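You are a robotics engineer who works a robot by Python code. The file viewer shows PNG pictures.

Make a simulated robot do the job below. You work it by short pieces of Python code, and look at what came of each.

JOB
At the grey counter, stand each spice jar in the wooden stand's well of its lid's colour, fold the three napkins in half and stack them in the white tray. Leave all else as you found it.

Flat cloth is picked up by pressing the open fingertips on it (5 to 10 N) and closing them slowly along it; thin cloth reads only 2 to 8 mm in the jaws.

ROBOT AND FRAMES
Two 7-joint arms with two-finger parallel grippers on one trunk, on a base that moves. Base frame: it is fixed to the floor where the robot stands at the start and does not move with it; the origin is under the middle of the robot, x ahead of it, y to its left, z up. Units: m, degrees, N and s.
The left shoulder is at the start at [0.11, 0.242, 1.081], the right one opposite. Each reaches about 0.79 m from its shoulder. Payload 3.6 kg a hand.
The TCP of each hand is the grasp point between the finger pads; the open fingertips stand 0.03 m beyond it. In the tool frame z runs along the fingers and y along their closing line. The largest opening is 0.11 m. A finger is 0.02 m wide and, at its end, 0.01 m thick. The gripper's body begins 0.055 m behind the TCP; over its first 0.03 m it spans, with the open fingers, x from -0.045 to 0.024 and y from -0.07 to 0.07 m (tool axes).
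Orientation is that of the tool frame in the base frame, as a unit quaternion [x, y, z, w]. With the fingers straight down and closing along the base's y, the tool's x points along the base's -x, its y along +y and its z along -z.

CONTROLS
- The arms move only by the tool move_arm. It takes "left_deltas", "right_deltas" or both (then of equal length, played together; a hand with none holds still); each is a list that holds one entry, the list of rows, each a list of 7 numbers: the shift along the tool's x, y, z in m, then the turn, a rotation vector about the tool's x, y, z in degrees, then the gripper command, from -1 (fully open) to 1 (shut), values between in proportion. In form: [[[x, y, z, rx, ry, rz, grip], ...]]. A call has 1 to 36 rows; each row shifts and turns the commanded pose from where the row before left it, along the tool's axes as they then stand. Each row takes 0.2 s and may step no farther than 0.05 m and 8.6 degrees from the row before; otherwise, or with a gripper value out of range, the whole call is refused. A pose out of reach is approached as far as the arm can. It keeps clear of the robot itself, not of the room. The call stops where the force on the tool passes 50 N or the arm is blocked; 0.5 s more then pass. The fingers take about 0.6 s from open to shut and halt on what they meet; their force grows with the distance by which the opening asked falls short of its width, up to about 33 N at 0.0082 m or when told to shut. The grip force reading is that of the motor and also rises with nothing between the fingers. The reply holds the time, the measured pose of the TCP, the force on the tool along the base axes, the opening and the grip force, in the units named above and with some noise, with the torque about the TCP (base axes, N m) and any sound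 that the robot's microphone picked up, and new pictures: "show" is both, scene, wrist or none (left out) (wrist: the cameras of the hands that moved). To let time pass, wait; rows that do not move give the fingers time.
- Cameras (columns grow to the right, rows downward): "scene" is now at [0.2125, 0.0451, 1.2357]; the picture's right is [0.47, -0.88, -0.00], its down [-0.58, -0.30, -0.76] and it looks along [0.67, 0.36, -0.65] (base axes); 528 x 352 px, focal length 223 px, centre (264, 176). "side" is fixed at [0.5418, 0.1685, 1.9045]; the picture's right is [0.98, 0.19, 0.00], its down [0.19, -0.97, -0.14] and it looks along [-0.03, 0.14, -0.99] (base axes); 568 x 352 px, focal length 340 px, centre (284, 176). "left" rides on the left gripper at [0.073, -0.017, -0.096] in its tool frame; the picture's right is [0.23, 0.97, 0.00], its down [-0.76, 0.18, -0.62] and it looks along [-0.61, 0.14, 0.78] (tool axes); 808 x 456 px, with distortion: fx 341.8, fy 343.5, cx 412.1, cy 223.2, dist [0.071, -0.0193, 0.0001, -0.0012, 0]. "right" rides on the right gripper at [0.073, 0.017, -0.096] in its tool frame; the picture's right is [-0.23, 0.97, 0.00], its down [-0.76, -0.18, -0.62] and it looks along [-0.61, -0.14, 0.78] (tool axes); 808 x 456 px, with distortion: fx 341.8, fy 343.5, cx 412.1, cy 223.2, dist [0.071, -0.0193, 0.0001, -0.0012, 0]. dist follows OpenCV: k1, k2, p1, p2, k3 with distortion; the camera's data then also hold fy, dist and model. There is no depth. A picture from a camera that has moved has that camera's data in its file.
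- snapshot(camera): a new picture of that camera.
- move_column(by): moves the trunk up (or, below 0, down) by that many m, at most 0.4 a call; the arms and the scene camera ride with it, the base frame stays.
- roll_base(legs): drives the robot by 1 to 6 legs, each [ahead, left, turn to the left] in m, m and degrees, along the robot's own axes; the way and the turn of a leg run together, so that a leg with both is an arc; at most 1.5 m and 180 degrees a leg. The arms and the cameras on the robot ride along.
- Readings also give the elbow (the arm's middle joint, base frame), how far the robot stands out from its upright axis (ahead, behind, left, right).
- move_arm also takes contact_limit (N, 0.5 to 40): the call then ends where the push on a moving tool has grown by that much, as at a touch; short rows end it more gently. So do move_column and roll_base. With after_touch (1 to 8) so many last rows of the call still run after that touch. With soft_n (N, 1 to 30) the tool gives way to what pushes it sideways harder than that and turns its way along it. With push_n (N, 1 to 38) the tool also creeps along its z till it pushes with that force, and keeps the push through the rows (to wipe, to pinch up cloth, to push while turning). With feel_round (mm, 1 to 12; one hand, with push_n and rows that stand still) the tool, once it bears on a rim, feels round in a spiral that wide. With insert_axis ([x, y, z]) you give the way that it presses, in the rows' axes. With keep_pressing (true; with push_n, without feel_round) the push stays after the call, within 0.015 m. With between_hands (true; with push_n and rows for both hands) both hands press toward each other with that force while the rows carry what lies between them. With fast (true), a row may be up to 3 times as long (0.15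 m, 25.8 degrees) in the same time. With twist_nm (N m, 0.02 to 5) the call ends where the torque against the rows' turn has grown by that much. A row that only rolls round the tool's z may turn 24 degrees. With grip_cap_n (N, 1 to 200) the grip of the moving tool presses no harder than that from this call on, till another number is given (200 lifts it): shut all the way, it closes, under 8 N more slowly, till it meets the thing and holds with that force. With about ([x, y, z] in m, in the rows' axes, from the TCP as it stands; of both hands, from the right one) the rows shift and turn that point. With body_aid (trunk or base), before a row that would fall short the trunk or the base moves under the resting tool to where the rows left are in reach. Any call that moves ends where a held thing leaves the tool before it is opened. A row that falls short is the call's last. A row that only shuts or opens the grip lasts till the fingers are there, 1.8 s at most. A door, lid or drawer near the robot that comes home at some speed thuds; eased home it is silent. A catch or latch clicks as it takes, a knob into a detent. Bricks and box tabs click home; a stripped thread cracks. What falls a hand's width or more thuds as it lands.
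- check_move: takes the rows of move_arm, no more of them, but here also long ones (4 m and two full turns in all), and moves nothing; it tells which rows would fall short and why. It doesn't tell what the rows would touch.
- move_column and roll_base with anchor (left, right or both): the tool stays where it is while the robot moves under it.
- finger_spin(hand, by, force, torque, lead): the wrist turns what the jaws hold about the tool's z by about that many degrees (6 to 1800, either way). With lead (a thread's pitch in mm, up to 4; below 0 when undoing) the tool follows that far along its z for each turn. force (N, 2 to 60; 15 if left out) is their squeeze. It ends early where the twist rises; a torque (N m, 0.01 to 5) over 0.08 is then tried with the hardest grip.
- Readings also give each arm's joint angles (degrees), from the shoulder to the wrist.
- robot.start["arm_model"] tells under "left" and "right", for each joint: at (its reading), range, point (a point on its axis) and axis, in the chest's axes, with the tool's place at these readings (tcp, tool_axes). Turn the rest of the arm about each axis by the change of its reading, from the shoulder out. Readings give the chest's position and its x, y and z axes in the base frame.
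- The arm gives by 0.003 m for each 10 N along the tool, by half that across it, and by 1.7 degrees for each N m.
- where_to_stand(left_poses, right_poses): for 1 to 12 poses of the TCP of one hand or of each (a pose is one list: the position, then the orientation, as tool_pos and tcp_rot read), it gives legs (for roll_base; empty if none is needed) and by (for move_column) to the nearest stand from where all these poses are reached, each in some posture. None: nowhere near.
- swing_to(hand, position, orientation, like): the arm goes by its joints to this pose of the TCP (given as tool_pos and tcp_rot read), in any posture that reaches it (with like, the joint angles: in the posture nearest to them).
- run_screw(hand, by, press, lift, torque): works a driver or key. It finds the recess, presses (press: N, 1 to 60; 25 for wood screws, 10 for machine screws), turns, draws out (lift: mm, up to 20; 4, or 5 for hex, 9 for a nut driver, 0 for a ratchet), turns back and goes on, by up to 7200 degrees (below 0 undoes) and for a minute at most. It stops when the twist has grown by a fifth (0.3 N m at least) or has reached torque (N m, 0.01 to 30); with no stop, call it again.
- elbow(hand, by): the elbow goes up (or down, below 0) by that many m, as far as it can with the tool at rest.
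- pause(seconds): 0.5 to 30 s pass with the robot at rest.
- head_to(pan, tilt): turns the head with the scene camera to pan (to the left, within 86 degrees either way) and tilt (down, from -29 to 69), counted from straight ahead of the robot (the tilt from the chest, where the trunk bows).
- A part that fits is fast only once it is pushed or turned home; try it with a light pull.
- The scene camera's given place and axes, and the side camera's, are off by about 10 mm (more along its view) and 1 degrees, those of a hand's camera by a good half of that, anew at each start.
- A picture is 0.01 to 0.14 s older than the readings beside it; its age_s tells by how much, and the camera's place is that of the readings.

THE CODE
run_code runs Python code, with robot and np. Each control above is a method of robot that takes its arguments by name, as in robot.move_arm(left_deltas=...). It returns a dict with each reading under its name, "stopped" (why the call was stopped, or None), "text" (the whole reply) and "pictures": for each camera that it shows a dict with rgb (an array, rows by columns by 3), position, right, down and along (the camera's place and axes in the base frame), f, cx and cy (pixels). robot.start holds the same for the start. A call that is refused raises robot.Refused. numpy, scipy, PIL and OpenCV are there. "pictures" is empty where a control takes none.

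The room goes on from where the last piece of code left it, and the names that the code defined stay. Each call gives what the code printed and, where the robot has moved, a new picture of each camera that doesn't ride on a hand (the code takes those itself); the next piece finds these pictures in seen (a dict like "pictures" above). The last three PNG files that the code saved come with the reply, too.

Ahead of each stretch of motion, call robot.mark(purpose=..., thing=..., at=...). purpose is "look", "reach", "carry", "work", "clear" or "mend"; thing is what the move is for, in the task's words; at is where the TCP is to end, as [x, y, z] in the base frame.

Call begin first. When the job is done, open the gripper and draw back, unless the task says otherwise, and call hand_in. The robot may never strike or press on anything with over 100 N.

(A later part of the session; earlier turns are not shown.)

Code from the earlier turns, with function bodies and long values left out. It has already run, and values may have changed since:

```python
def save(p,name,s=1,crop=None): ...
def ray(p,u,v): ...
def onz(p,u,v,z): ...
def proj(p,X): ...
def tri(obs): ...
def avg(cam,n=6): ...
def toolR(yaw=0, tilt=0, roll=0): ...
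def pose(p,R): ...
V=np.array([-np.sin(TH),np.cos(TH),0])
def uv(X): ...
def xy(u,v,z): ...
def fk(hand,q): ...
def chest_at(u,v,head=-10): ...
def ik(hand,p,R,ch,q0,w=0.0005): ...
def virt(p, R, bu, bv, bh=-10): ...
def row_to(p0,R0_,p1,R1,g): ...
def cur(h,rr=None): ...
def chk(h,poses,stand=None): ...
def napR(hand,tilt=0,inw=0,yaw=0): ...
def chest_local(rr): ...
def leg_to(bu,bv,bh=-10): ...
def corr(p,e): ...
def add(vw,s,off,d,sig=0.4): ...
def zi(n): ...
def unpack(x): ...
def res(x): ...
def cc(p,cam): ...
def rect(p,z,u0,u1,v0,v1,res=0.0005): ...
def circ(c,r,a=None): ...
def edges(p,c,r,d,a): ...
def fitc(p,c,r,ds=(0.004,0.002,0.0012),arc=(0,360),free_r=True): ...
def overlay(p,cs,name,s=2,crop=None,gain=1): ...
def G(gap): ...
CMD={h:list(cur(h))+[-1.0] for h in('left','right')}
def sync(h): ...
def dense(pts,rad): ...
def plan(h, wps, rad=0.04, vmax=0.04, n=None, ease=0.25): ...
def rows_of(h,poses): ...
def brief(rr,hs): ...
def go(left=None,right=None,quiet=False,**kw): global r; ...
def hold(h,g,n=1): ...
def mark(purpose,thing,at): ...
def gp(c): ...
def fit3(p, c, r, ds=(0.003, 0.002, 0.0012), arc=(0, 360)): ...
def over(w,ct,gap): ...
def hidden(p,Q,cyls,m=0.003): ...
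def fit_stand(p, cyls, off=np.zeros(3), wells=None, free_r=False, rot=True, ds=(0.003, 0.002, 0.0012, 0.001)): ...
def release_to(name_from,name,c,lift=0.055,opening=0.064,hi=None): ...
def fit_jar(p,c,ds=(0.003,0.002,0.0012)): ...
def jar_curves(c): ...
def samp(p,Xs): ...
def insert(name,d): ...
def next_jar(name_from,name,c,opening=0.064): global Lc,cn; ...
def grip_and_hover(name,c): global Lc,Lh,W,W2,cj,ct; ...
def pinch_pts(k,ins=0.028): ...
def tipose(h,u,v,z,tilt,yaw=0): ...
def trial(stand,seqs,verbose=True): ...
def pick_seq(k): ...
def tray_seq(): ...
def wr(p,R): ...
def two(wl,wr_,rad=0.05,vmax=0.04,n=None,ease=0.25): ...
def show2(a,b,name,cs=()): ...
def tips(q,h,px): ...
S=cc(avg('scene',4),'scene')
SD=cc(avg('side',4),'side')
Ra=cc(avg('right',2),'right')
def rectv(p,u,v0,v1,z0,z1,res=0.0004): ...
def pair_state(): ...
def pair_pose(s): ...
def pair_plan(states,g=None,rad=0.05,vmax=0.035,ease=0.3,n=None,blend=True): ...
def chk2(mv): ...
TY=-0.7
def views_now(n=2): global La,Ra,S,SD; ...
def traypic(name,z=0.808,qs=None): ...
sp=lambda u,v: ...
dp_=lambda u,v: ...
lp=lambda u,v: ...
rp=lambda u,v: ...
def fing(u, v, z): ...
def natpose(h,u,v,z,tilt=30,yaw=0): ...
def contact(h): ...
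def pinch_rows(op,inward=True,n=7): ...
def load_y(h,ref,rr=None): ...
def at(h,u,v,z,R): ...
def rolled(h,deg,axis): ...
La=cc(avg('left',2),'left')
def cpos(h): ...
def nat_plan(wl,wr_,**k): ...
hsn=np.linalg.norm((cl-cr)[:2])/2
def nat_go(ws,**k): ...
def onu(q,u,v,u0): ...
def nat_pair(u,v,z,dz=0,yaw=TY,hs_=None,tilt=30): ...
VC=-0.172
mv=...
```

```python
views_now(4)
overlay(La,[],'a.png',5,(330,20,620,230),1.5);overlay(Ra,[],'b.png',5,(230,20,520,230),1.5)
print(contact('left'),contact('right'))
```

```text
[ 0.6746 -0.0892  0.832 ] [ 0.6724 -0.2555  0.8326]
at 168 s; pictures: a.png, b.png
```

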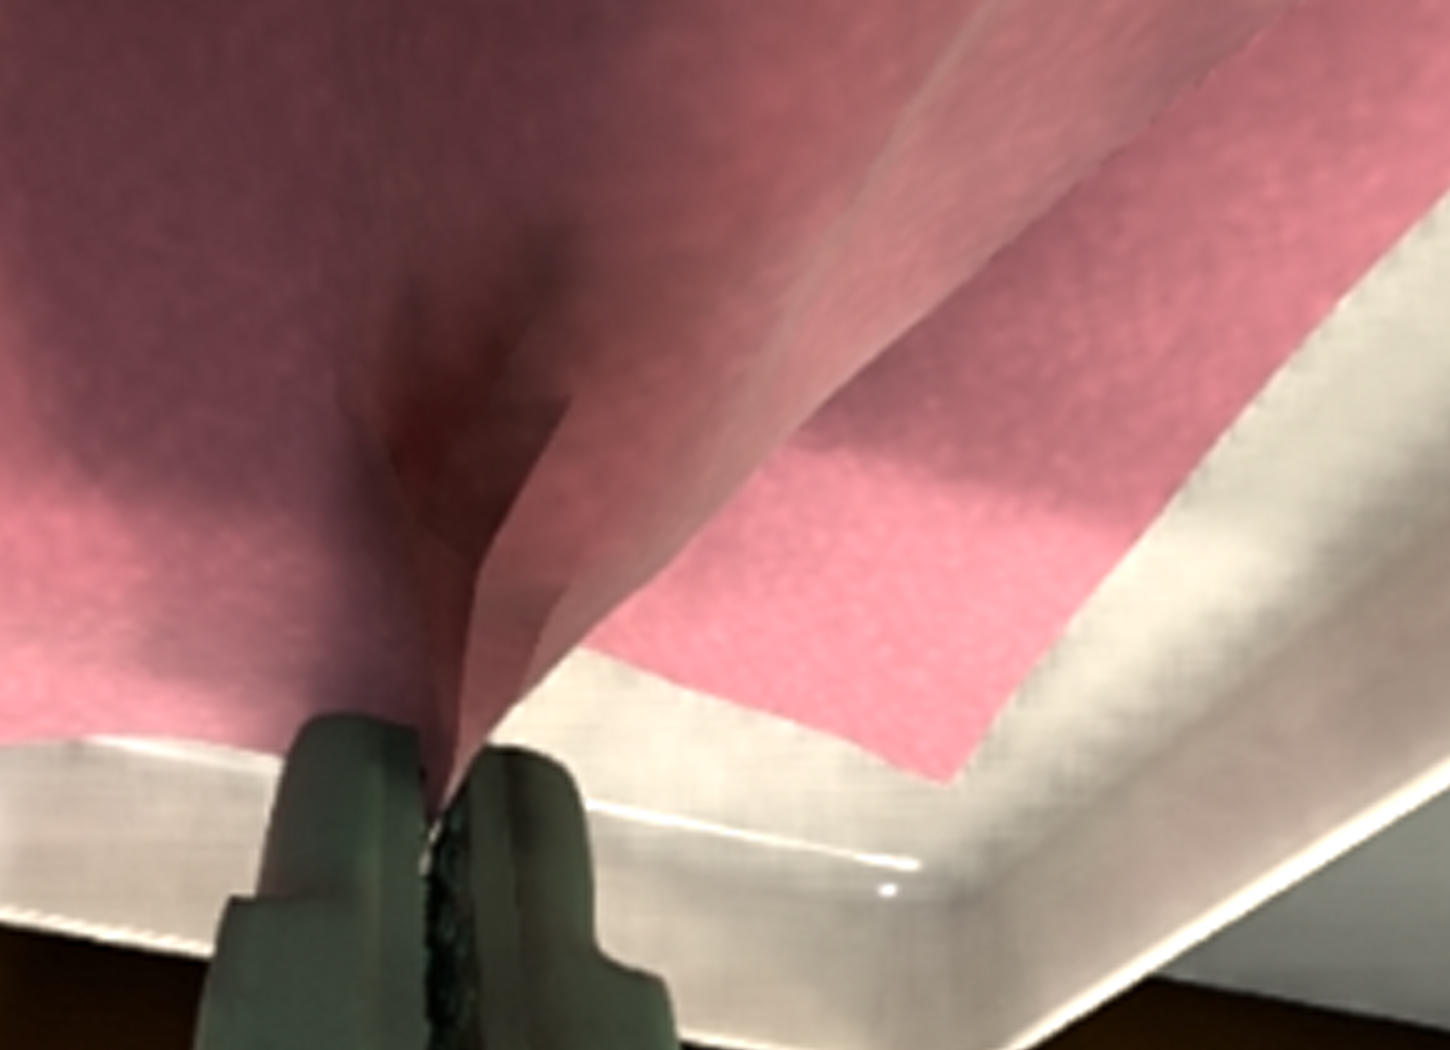

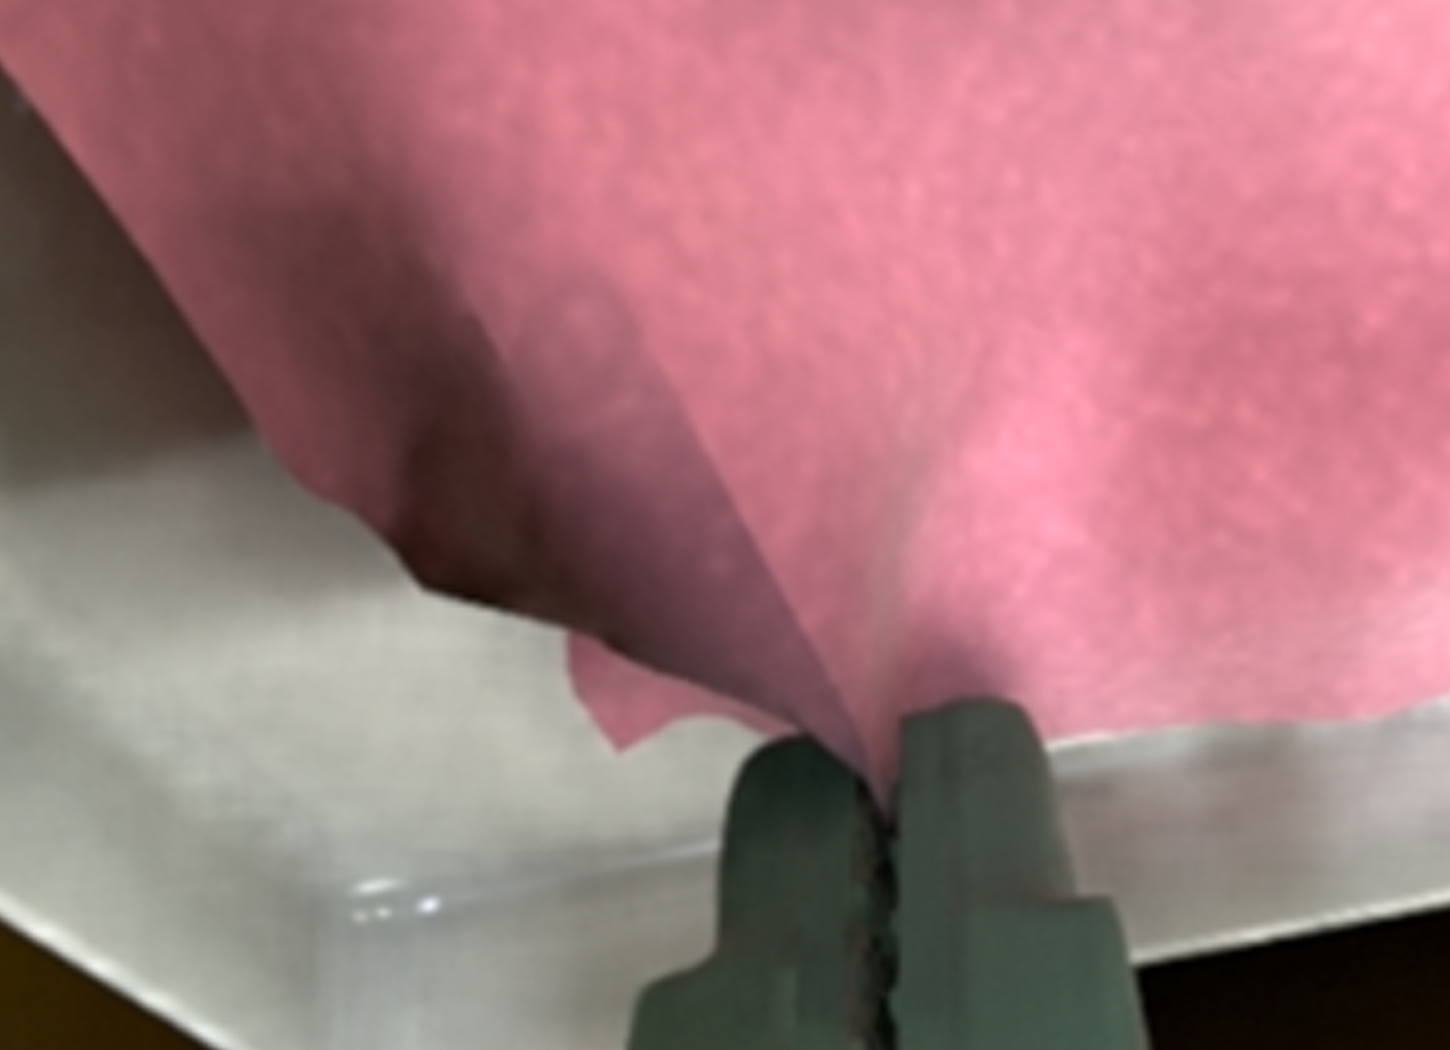

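```python
cl,cr=cpos('left'),cpos('right');print(cl,cr)
mv=nat_plan([cl+[-0.004,0.004,0.022],cl+[-0.002,0.027,0.022]],[cr+[0.004,0.004,0.0],cr+[0.008,0.026,-0.002]],rad=0.008,vmax=0.014)
go(**mv)
views_now(3);overlay(La,[],'a.png',4,(300,0,620,230),1.5);overlay(Ra,[],'b.png',4,(230,0,550,230),1.5);save(S,'c.png',10,(150,140,290,250))
print(contact('left'),contact('right'))
```

```text
[ 0.674  -0.0882  0.836 ] [ 0.672  -0.2558  0.836 ]
t 169.3 stopped: None
  left uvz [ 0.6629 -0.0649  0.8828] err [ 0.0012 -0.0013 -0.0039] 0.3 F [0.4, -0.8, 0.0] gap 0.0022 gf 3.4 elb [0.487 0.214 1.026] q [66, 3, -68, 75, 60, -110, 111]
  right uvz [ 0.6709 -0.2281  0.859 ] err [ 0.0007  0.0006 -0.004 ] 0.5 F [0.3, 0.9, 0.6] gap 0.0019 gf 32.8 elb [ 0.304 -0.324  1.009] q [59, 22, -54, 76, 61, -83, 50]
  ! left joints allow a turn about the tool's z of: [290.0, -90.0]
  ! right joints allow a turn about the tool's z of: [160.0, -230.0]
[ 0.6731 -0.0626  0.854 ] [ 0.6805 -0.229   0.83  ]
at 169 s; pictures: scene, side, a.png, b.png, c.png
```

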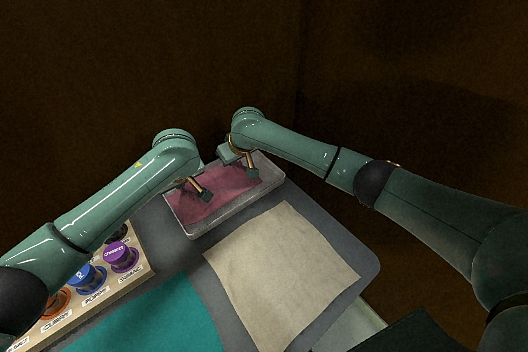

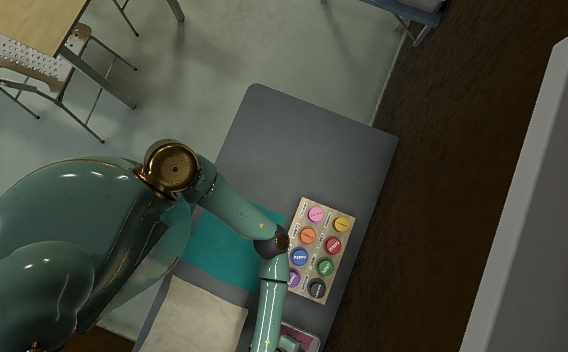

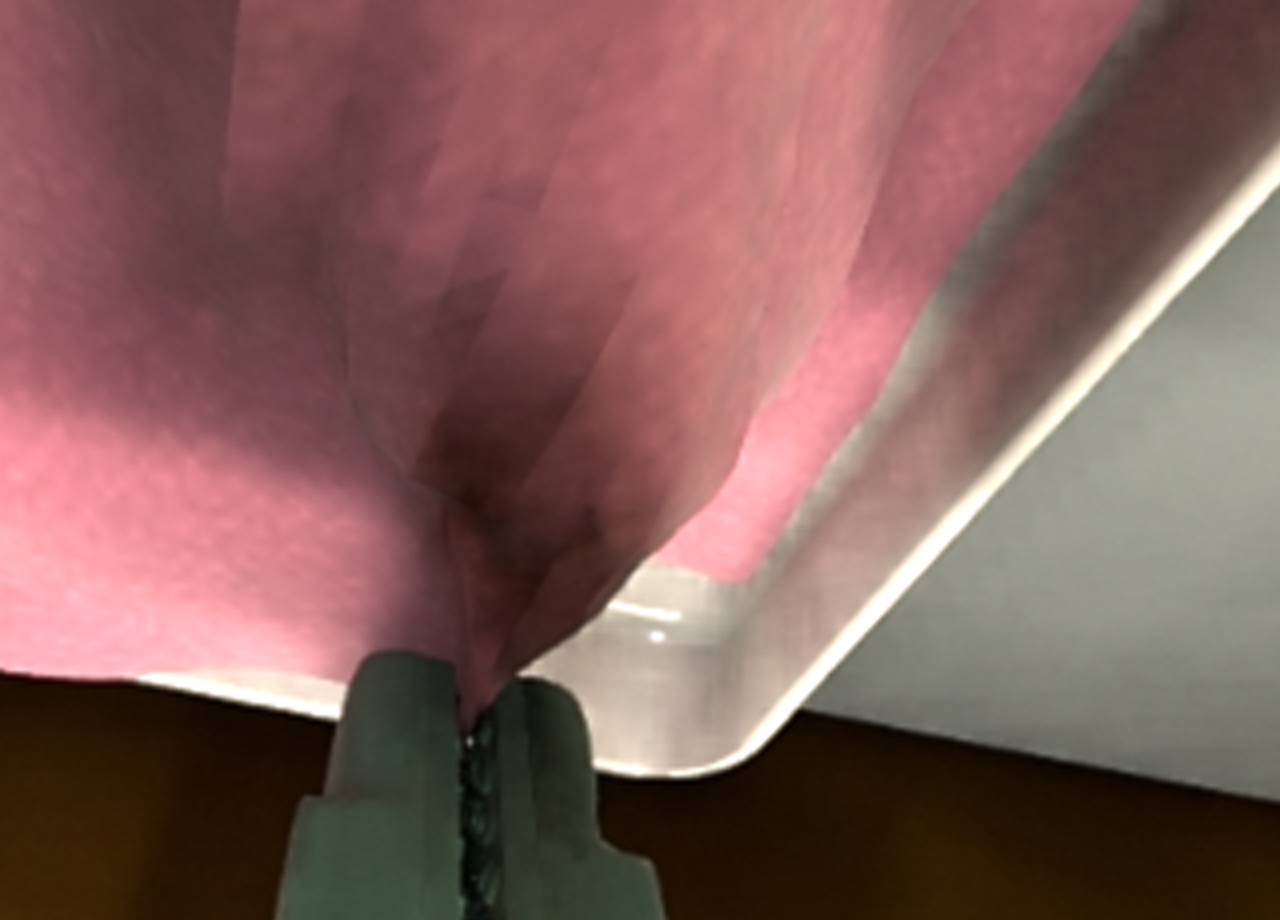

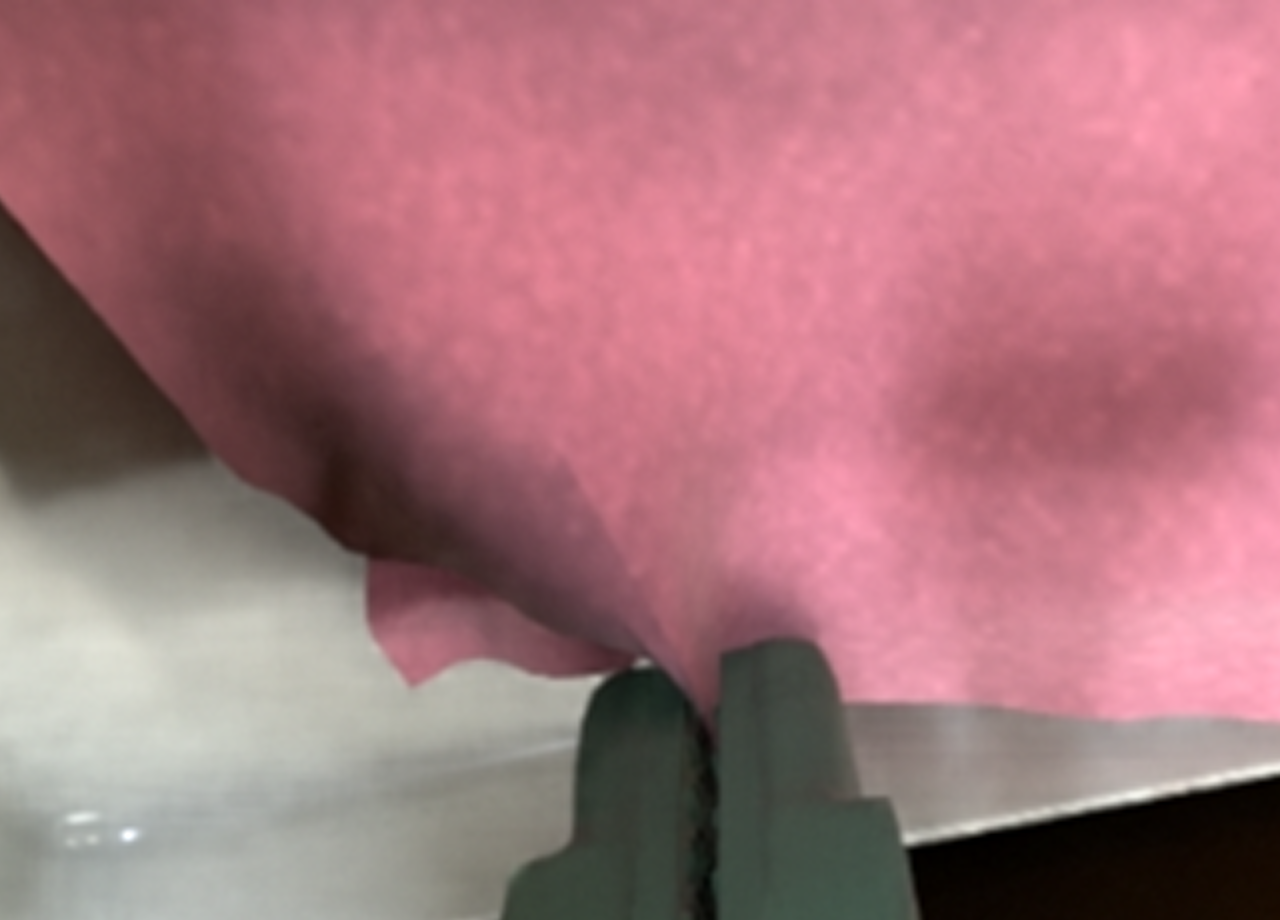

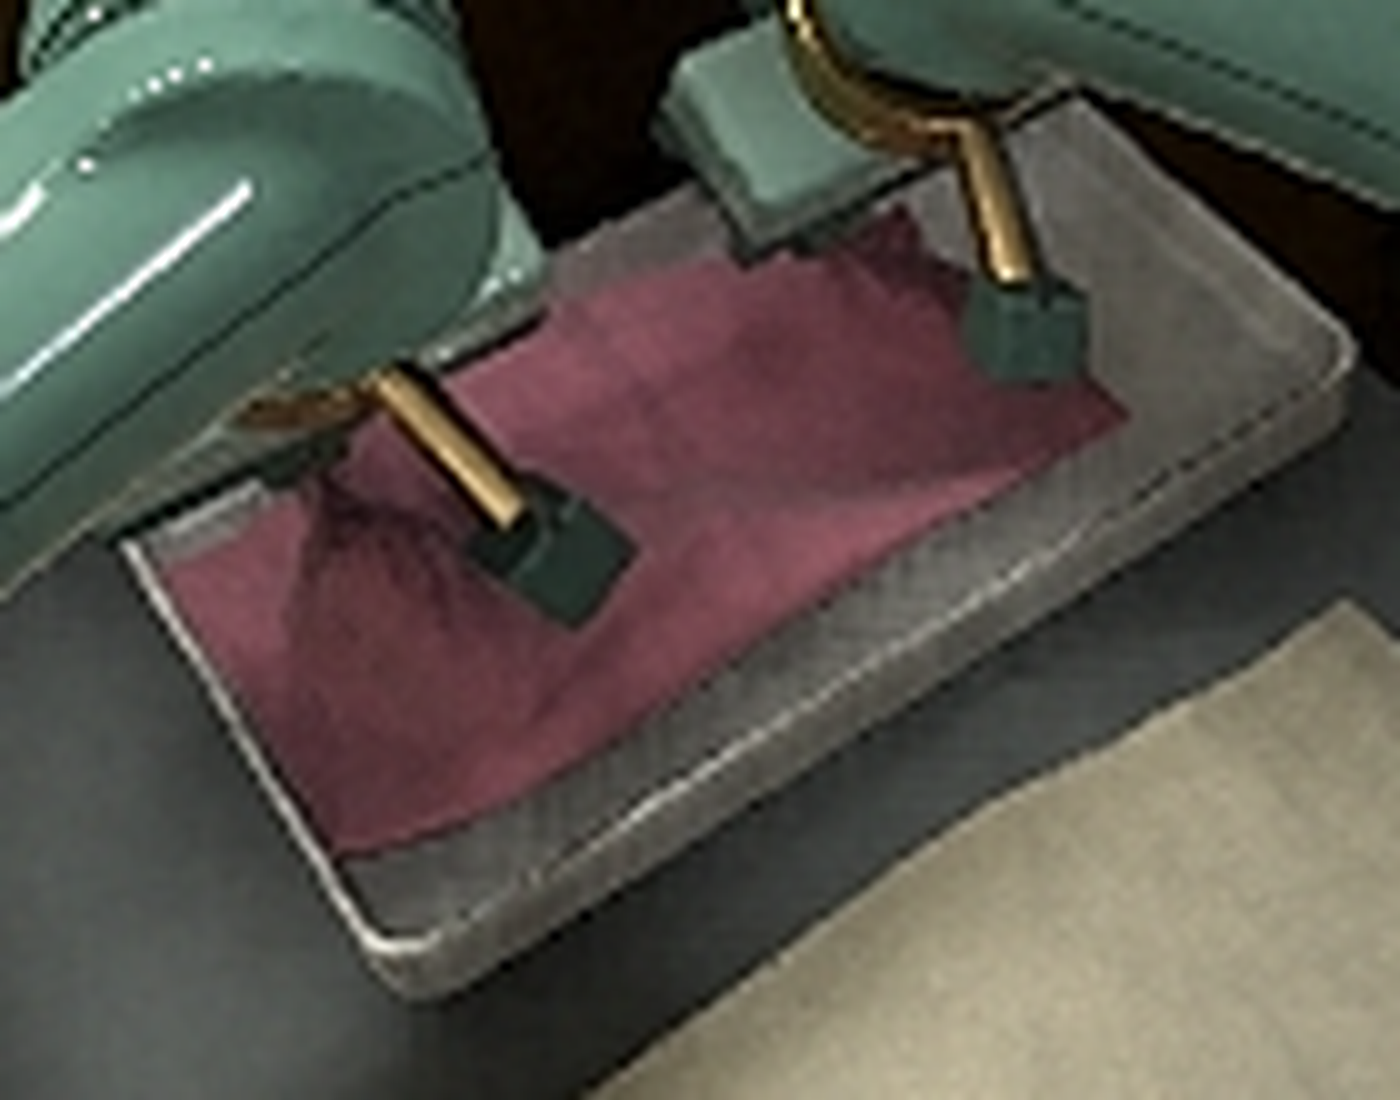

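```python
print('B',uv(onz(La,487.5,145,0.81)),'BR',uv(onz(Ra,333,172,0.808)))
for z in(0.81,0.82,0.83): print('kinks',uv(onz(La,485,114,z)),uv(onz(Ra,318.75,138,z)))
save(SD,'c.png',14,(245,300,335,352))
cl,cr=cpos('left'),cpos('right')
mv=nat_plan([[0.678,-0.061,0.843],[0.686,-0.084,0.819]],[[0.684,-0.230,0.829],[0.690,-0.252,0.818]],rad=0.008,vmax=0.012)
mark('mend','pink napkin',mv['left'][-1][0])
go(**mv)
views_now(3);overlay(La,[],'a.png',4,(300,0,620,230),1.5);overlay(Ra,[],'b.png',4,(230,0,550,230),1.5)
print(contact('left'),contact('right'))
```

```text
B [ 0.7066 -0.02    0.81  ] BR [ 0.7075 -0.2731  0.808 ]
kinks [ 0.6831 -0.0311  0.81  ] [ 0.6769 -0.266   0.81  ]
kinks [ 0.6721 -0.0352  0.82  ] [ 0.6648 -0.2603  0.82  ]
kinks [ 0.661  -0.0393  0.83  ] [ 0.6528 -0.2546  0.83  ]
t 171.1 stopped: None
  left uvz [ 0.6761 -0.0868  0.8434] err [ 0.0004 -0.0004 -0.0043] 0.3 F [0.2, 0.1, 0.3] gap 0.0022 gf 2.9 elb [0.475 0.183 1.028] q [66, -3, -70, 60, 53, -98, 104]
  right uvz [ 0.6806 -0.2507  0.8436] err [ 0.0004  0.0002 -0.0034] 0.5 F [-0.1, 0.1, 0.7] gap 0.0019 gf 32.8 elb [ 0.306 -0.323  1.011] q [59, 22, -53, 70, 61, -77, 43]
  ! left joints allow a turn about the tool's z of: [280.0, -90.0]
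  ! right joints allow a turn about the tool's z of: [170.0, -220.0]
[ 0.6863 -0.0844  0.8146] [ 0.6902 -0.2517  0.8146]
at 171 s; pictures: scene, side, c.png, a.png, b.png
```

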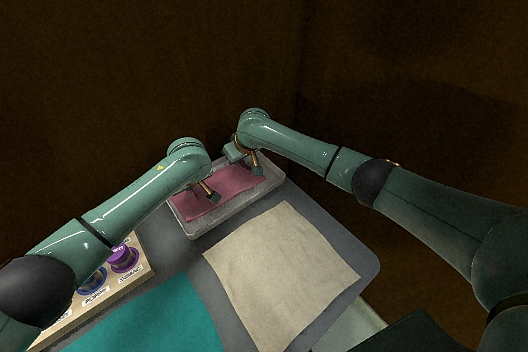

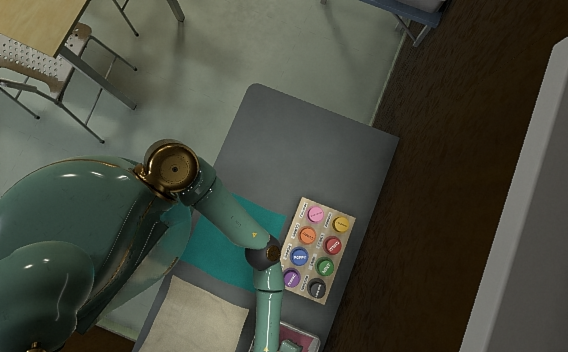

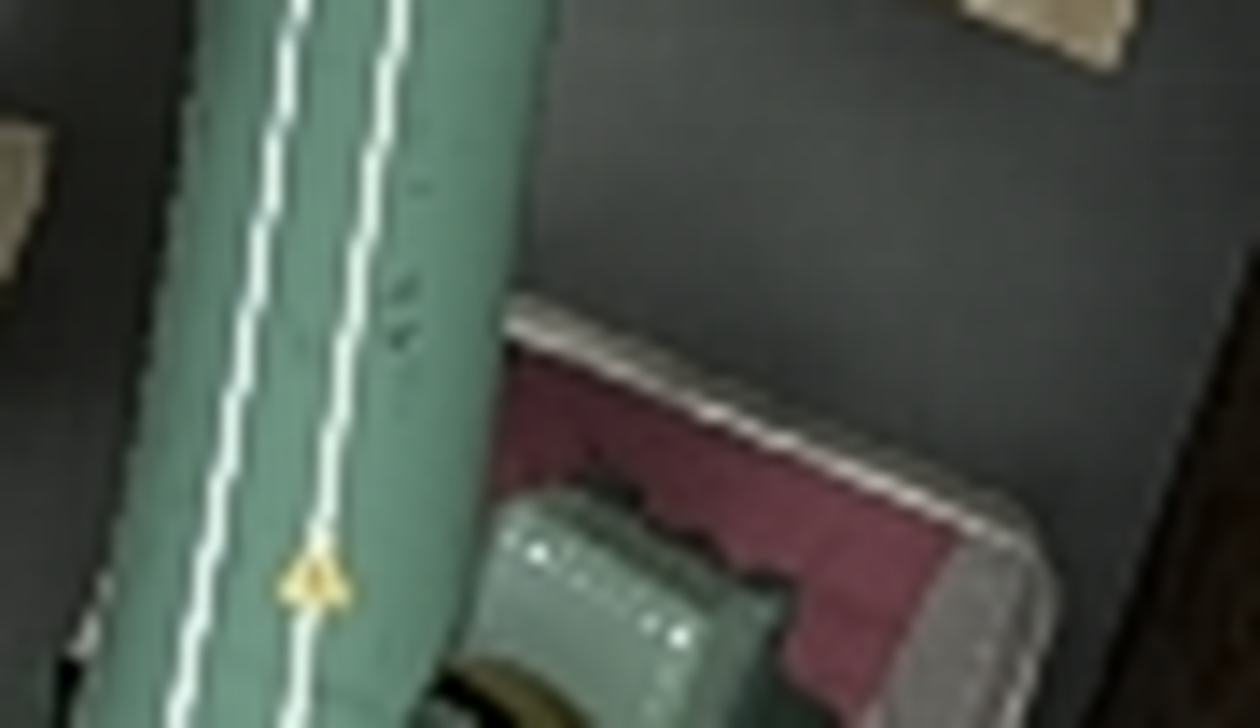

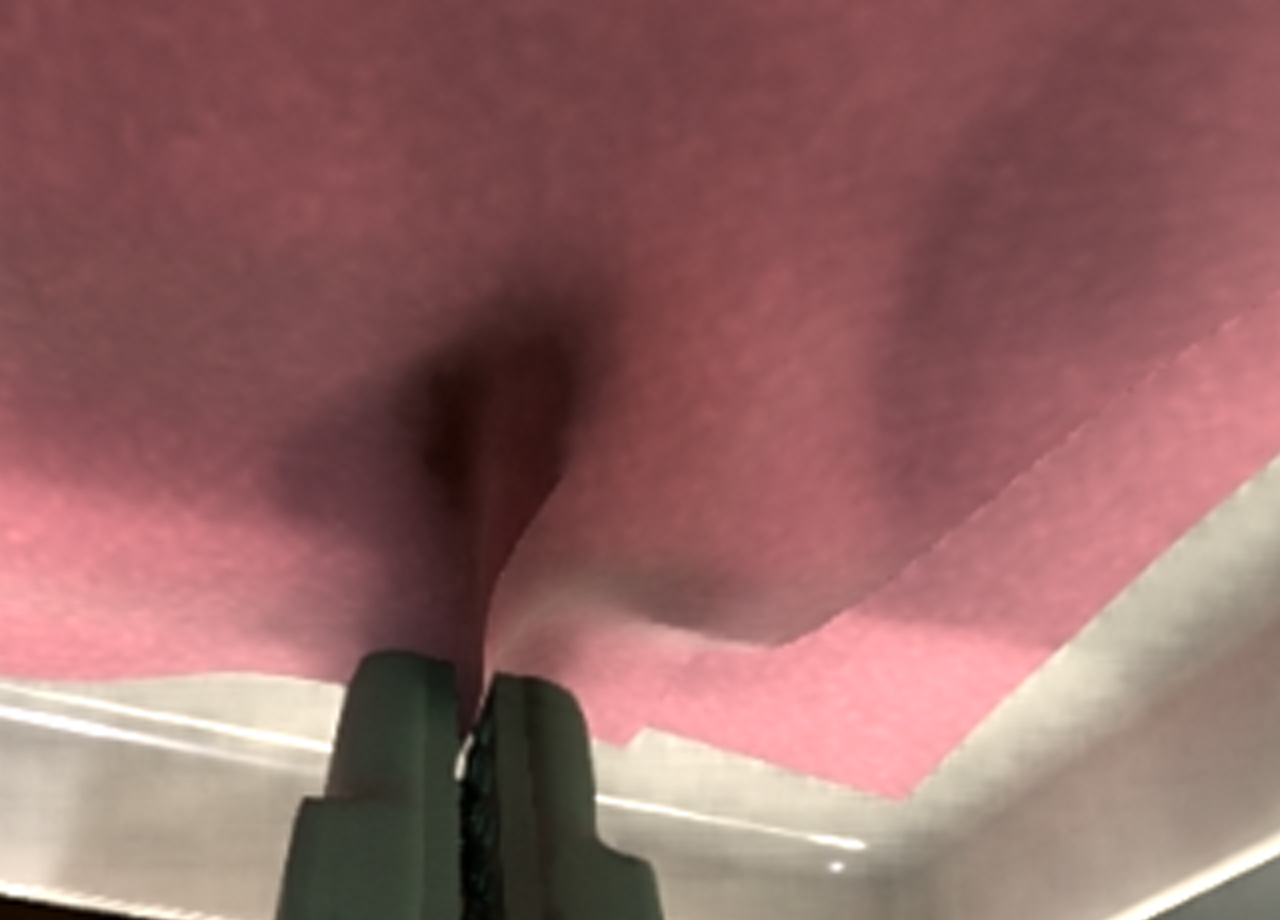

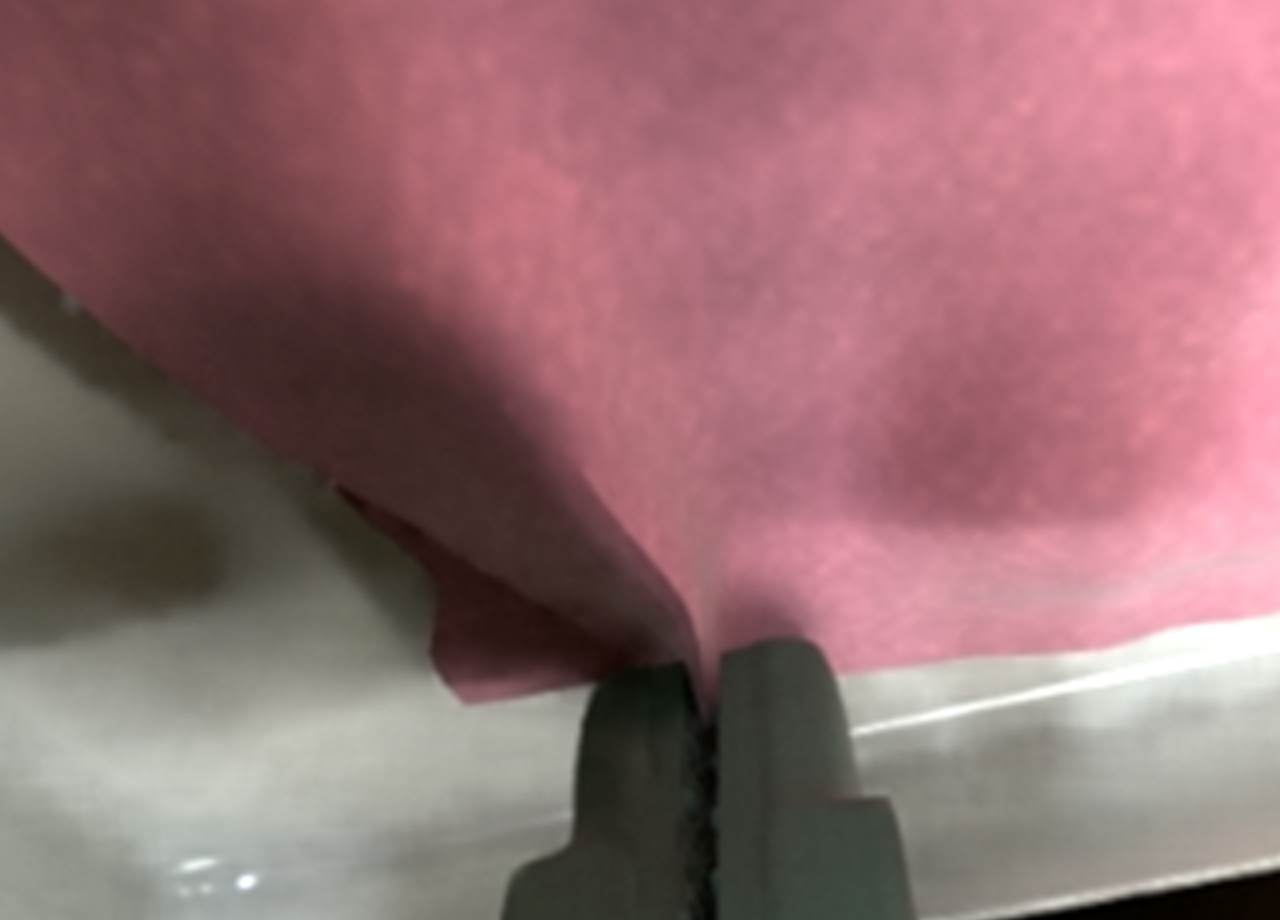

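```python
print('B',uv(onz(La,526,200,0.81)),'T',uv(onz(La,456,186,0.812)),'BR',uv(onz(Ra,346.5,175.75,0.808)))
mv={}
for h,sg in(('left',1),('right',-1)):
    p,R=CMD[h][:2];n=4
    mv[h]=[(p+sg*V*0.013*i/n,R,G(0.036*i/n)) for i in range(1,n+1)];mv[h].append(mv[h][-1])
mark('clear','pink napkin',mv['left'][-1][0])
go(**mv)
views_now(3);overlay(La,[],'a.png',4,(300,0,620,230),1.5);overlay(Ra,[],'b.png',4,(230,0,550,230),1.5);traypic('c.png',0.81)
```

```text
B [ 0.704  -0.0273  0.81  ] T [ 0.7001 -0.0643  0.812 ] BR [ 0.6991 -0.2816  0.808 ]
t 172.5 stopped: None
  left uvz [ 0.6767 -0.0737  0.844 ] err [ 0.0009 -0.0003 -0.0037] 0.4 F [0.0, -0.2, 0.1] gap 0.0355 gf 0.1 elb [0.479 0.197 1.023] q [65, 0, -70, 64, 54, -99, 105]
  right uvz [ 0.6809 -0.2634  0.8436] err [ 0.0007  0.0005 -0.0034] 0.6 F [0.1, 0.2, 0.3] gap 0.0362 gf 0.0 elb [ 0.304 -0.327  1.013] q [59, 22, -52, 69, 62, -77, 41]
  ! left joints allow a turn about the tool's z of: [290.0, -90.0]
  ! right joints allow a turn about the tool's z of: [180.0, -220.0]
at 173 s; pictures: scene, side, a.png, b.png, c.png
```

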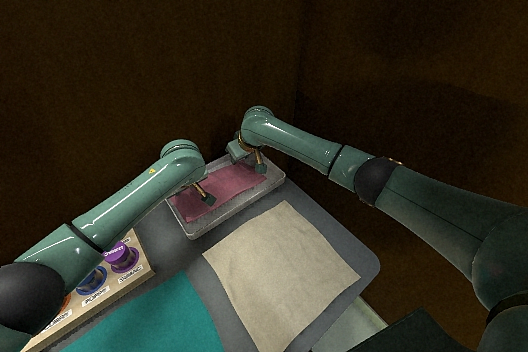

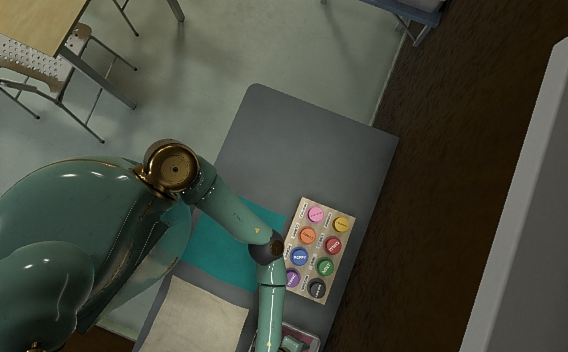

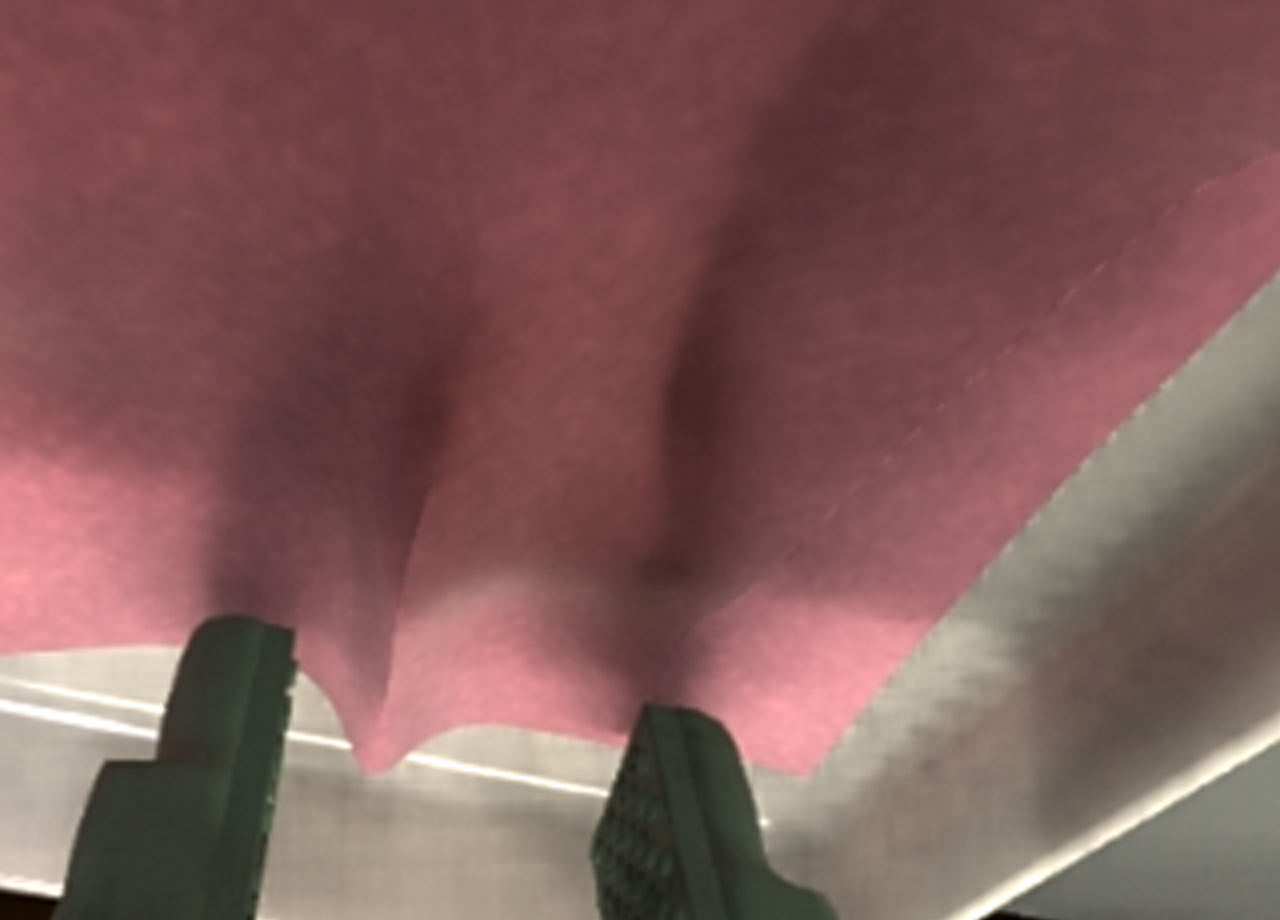

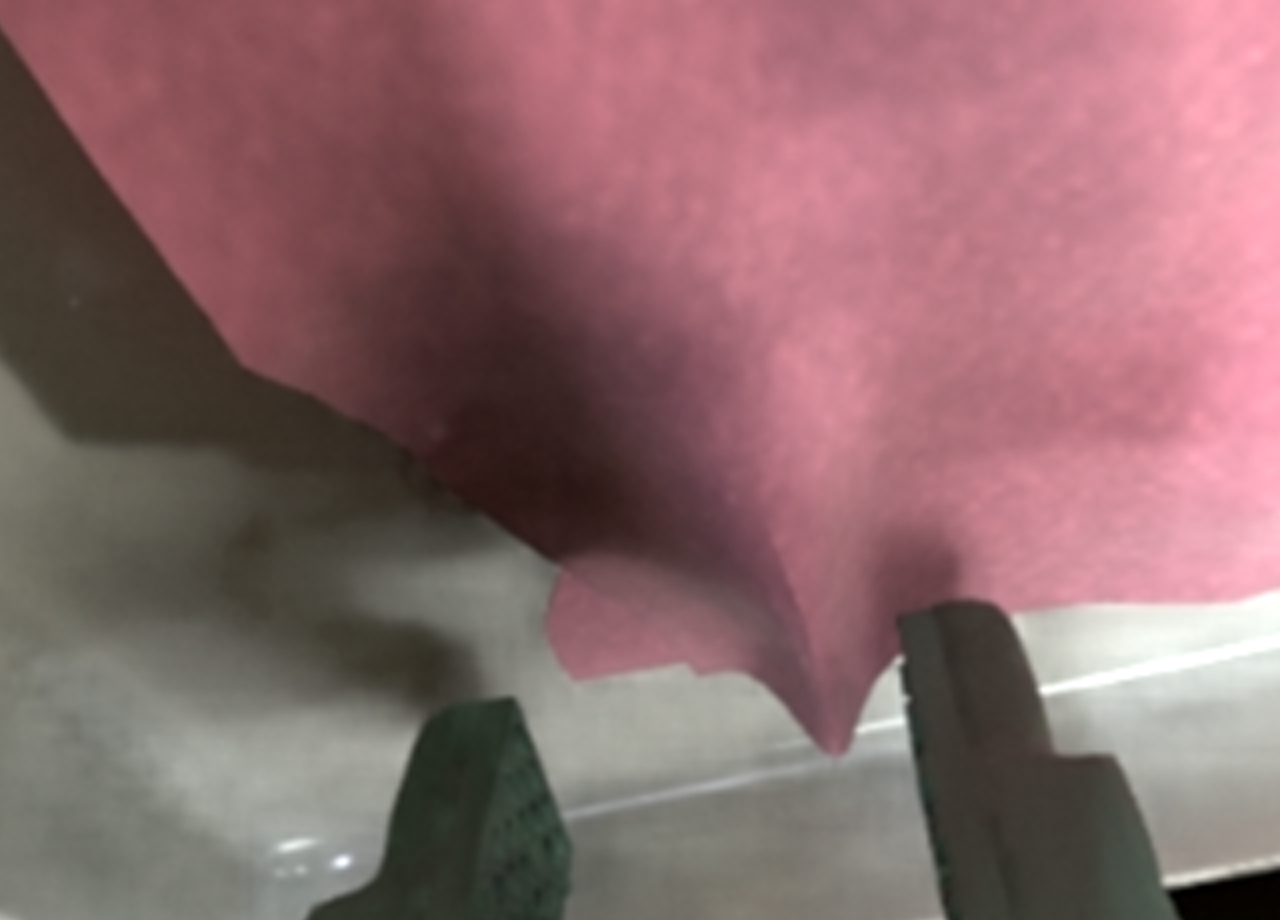

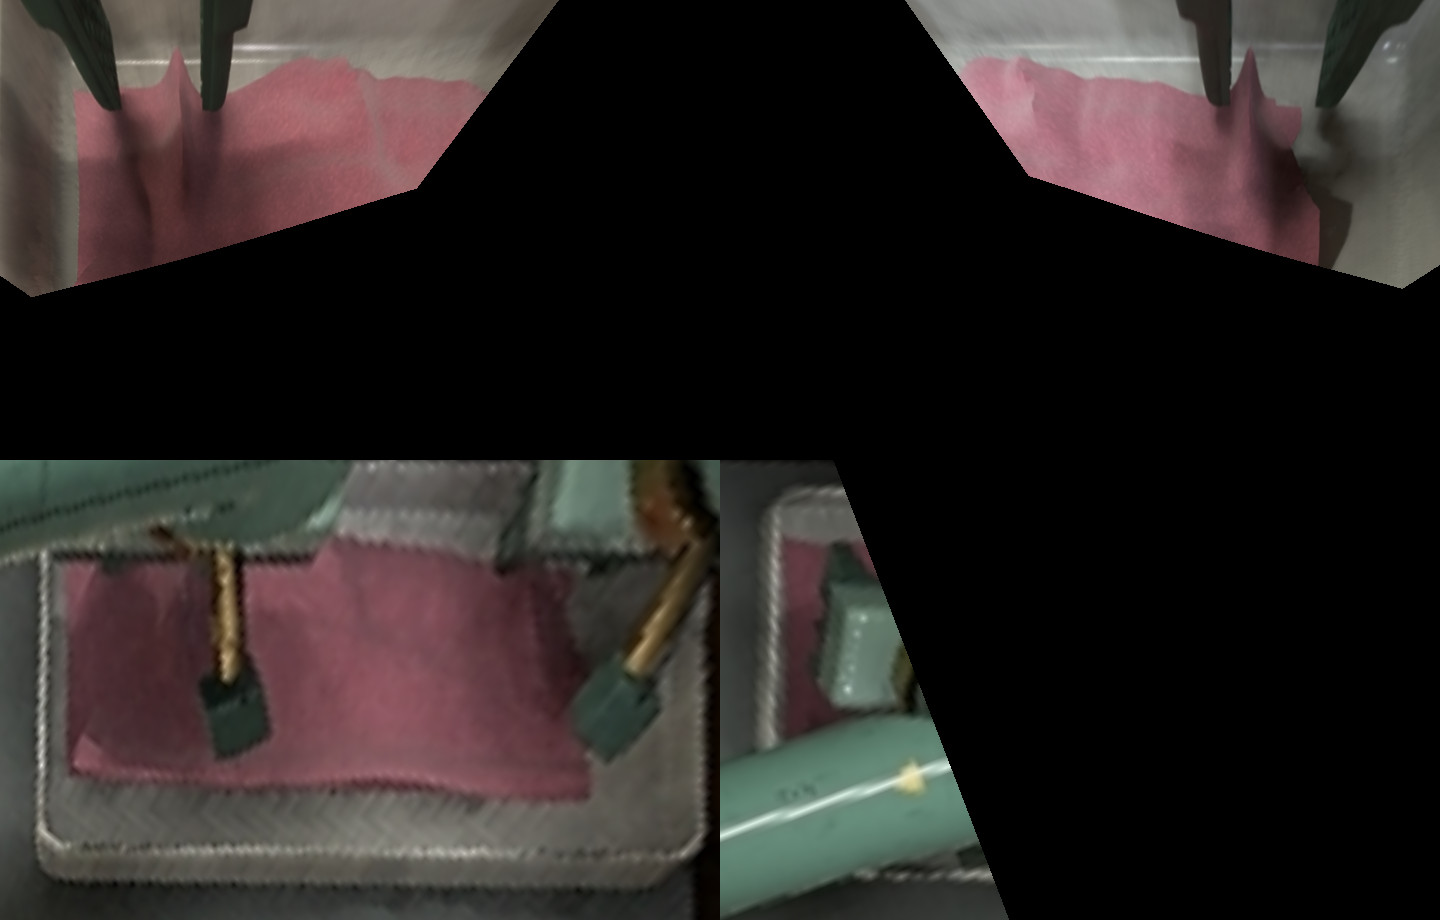

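```python
views_now(3)
traypic('a.png',0.81)
show2(La,Ra,'b.png')
save(SD,'c.png',2)
```

```text
at 173 s; pictures: a.png, b.png, c.png
```

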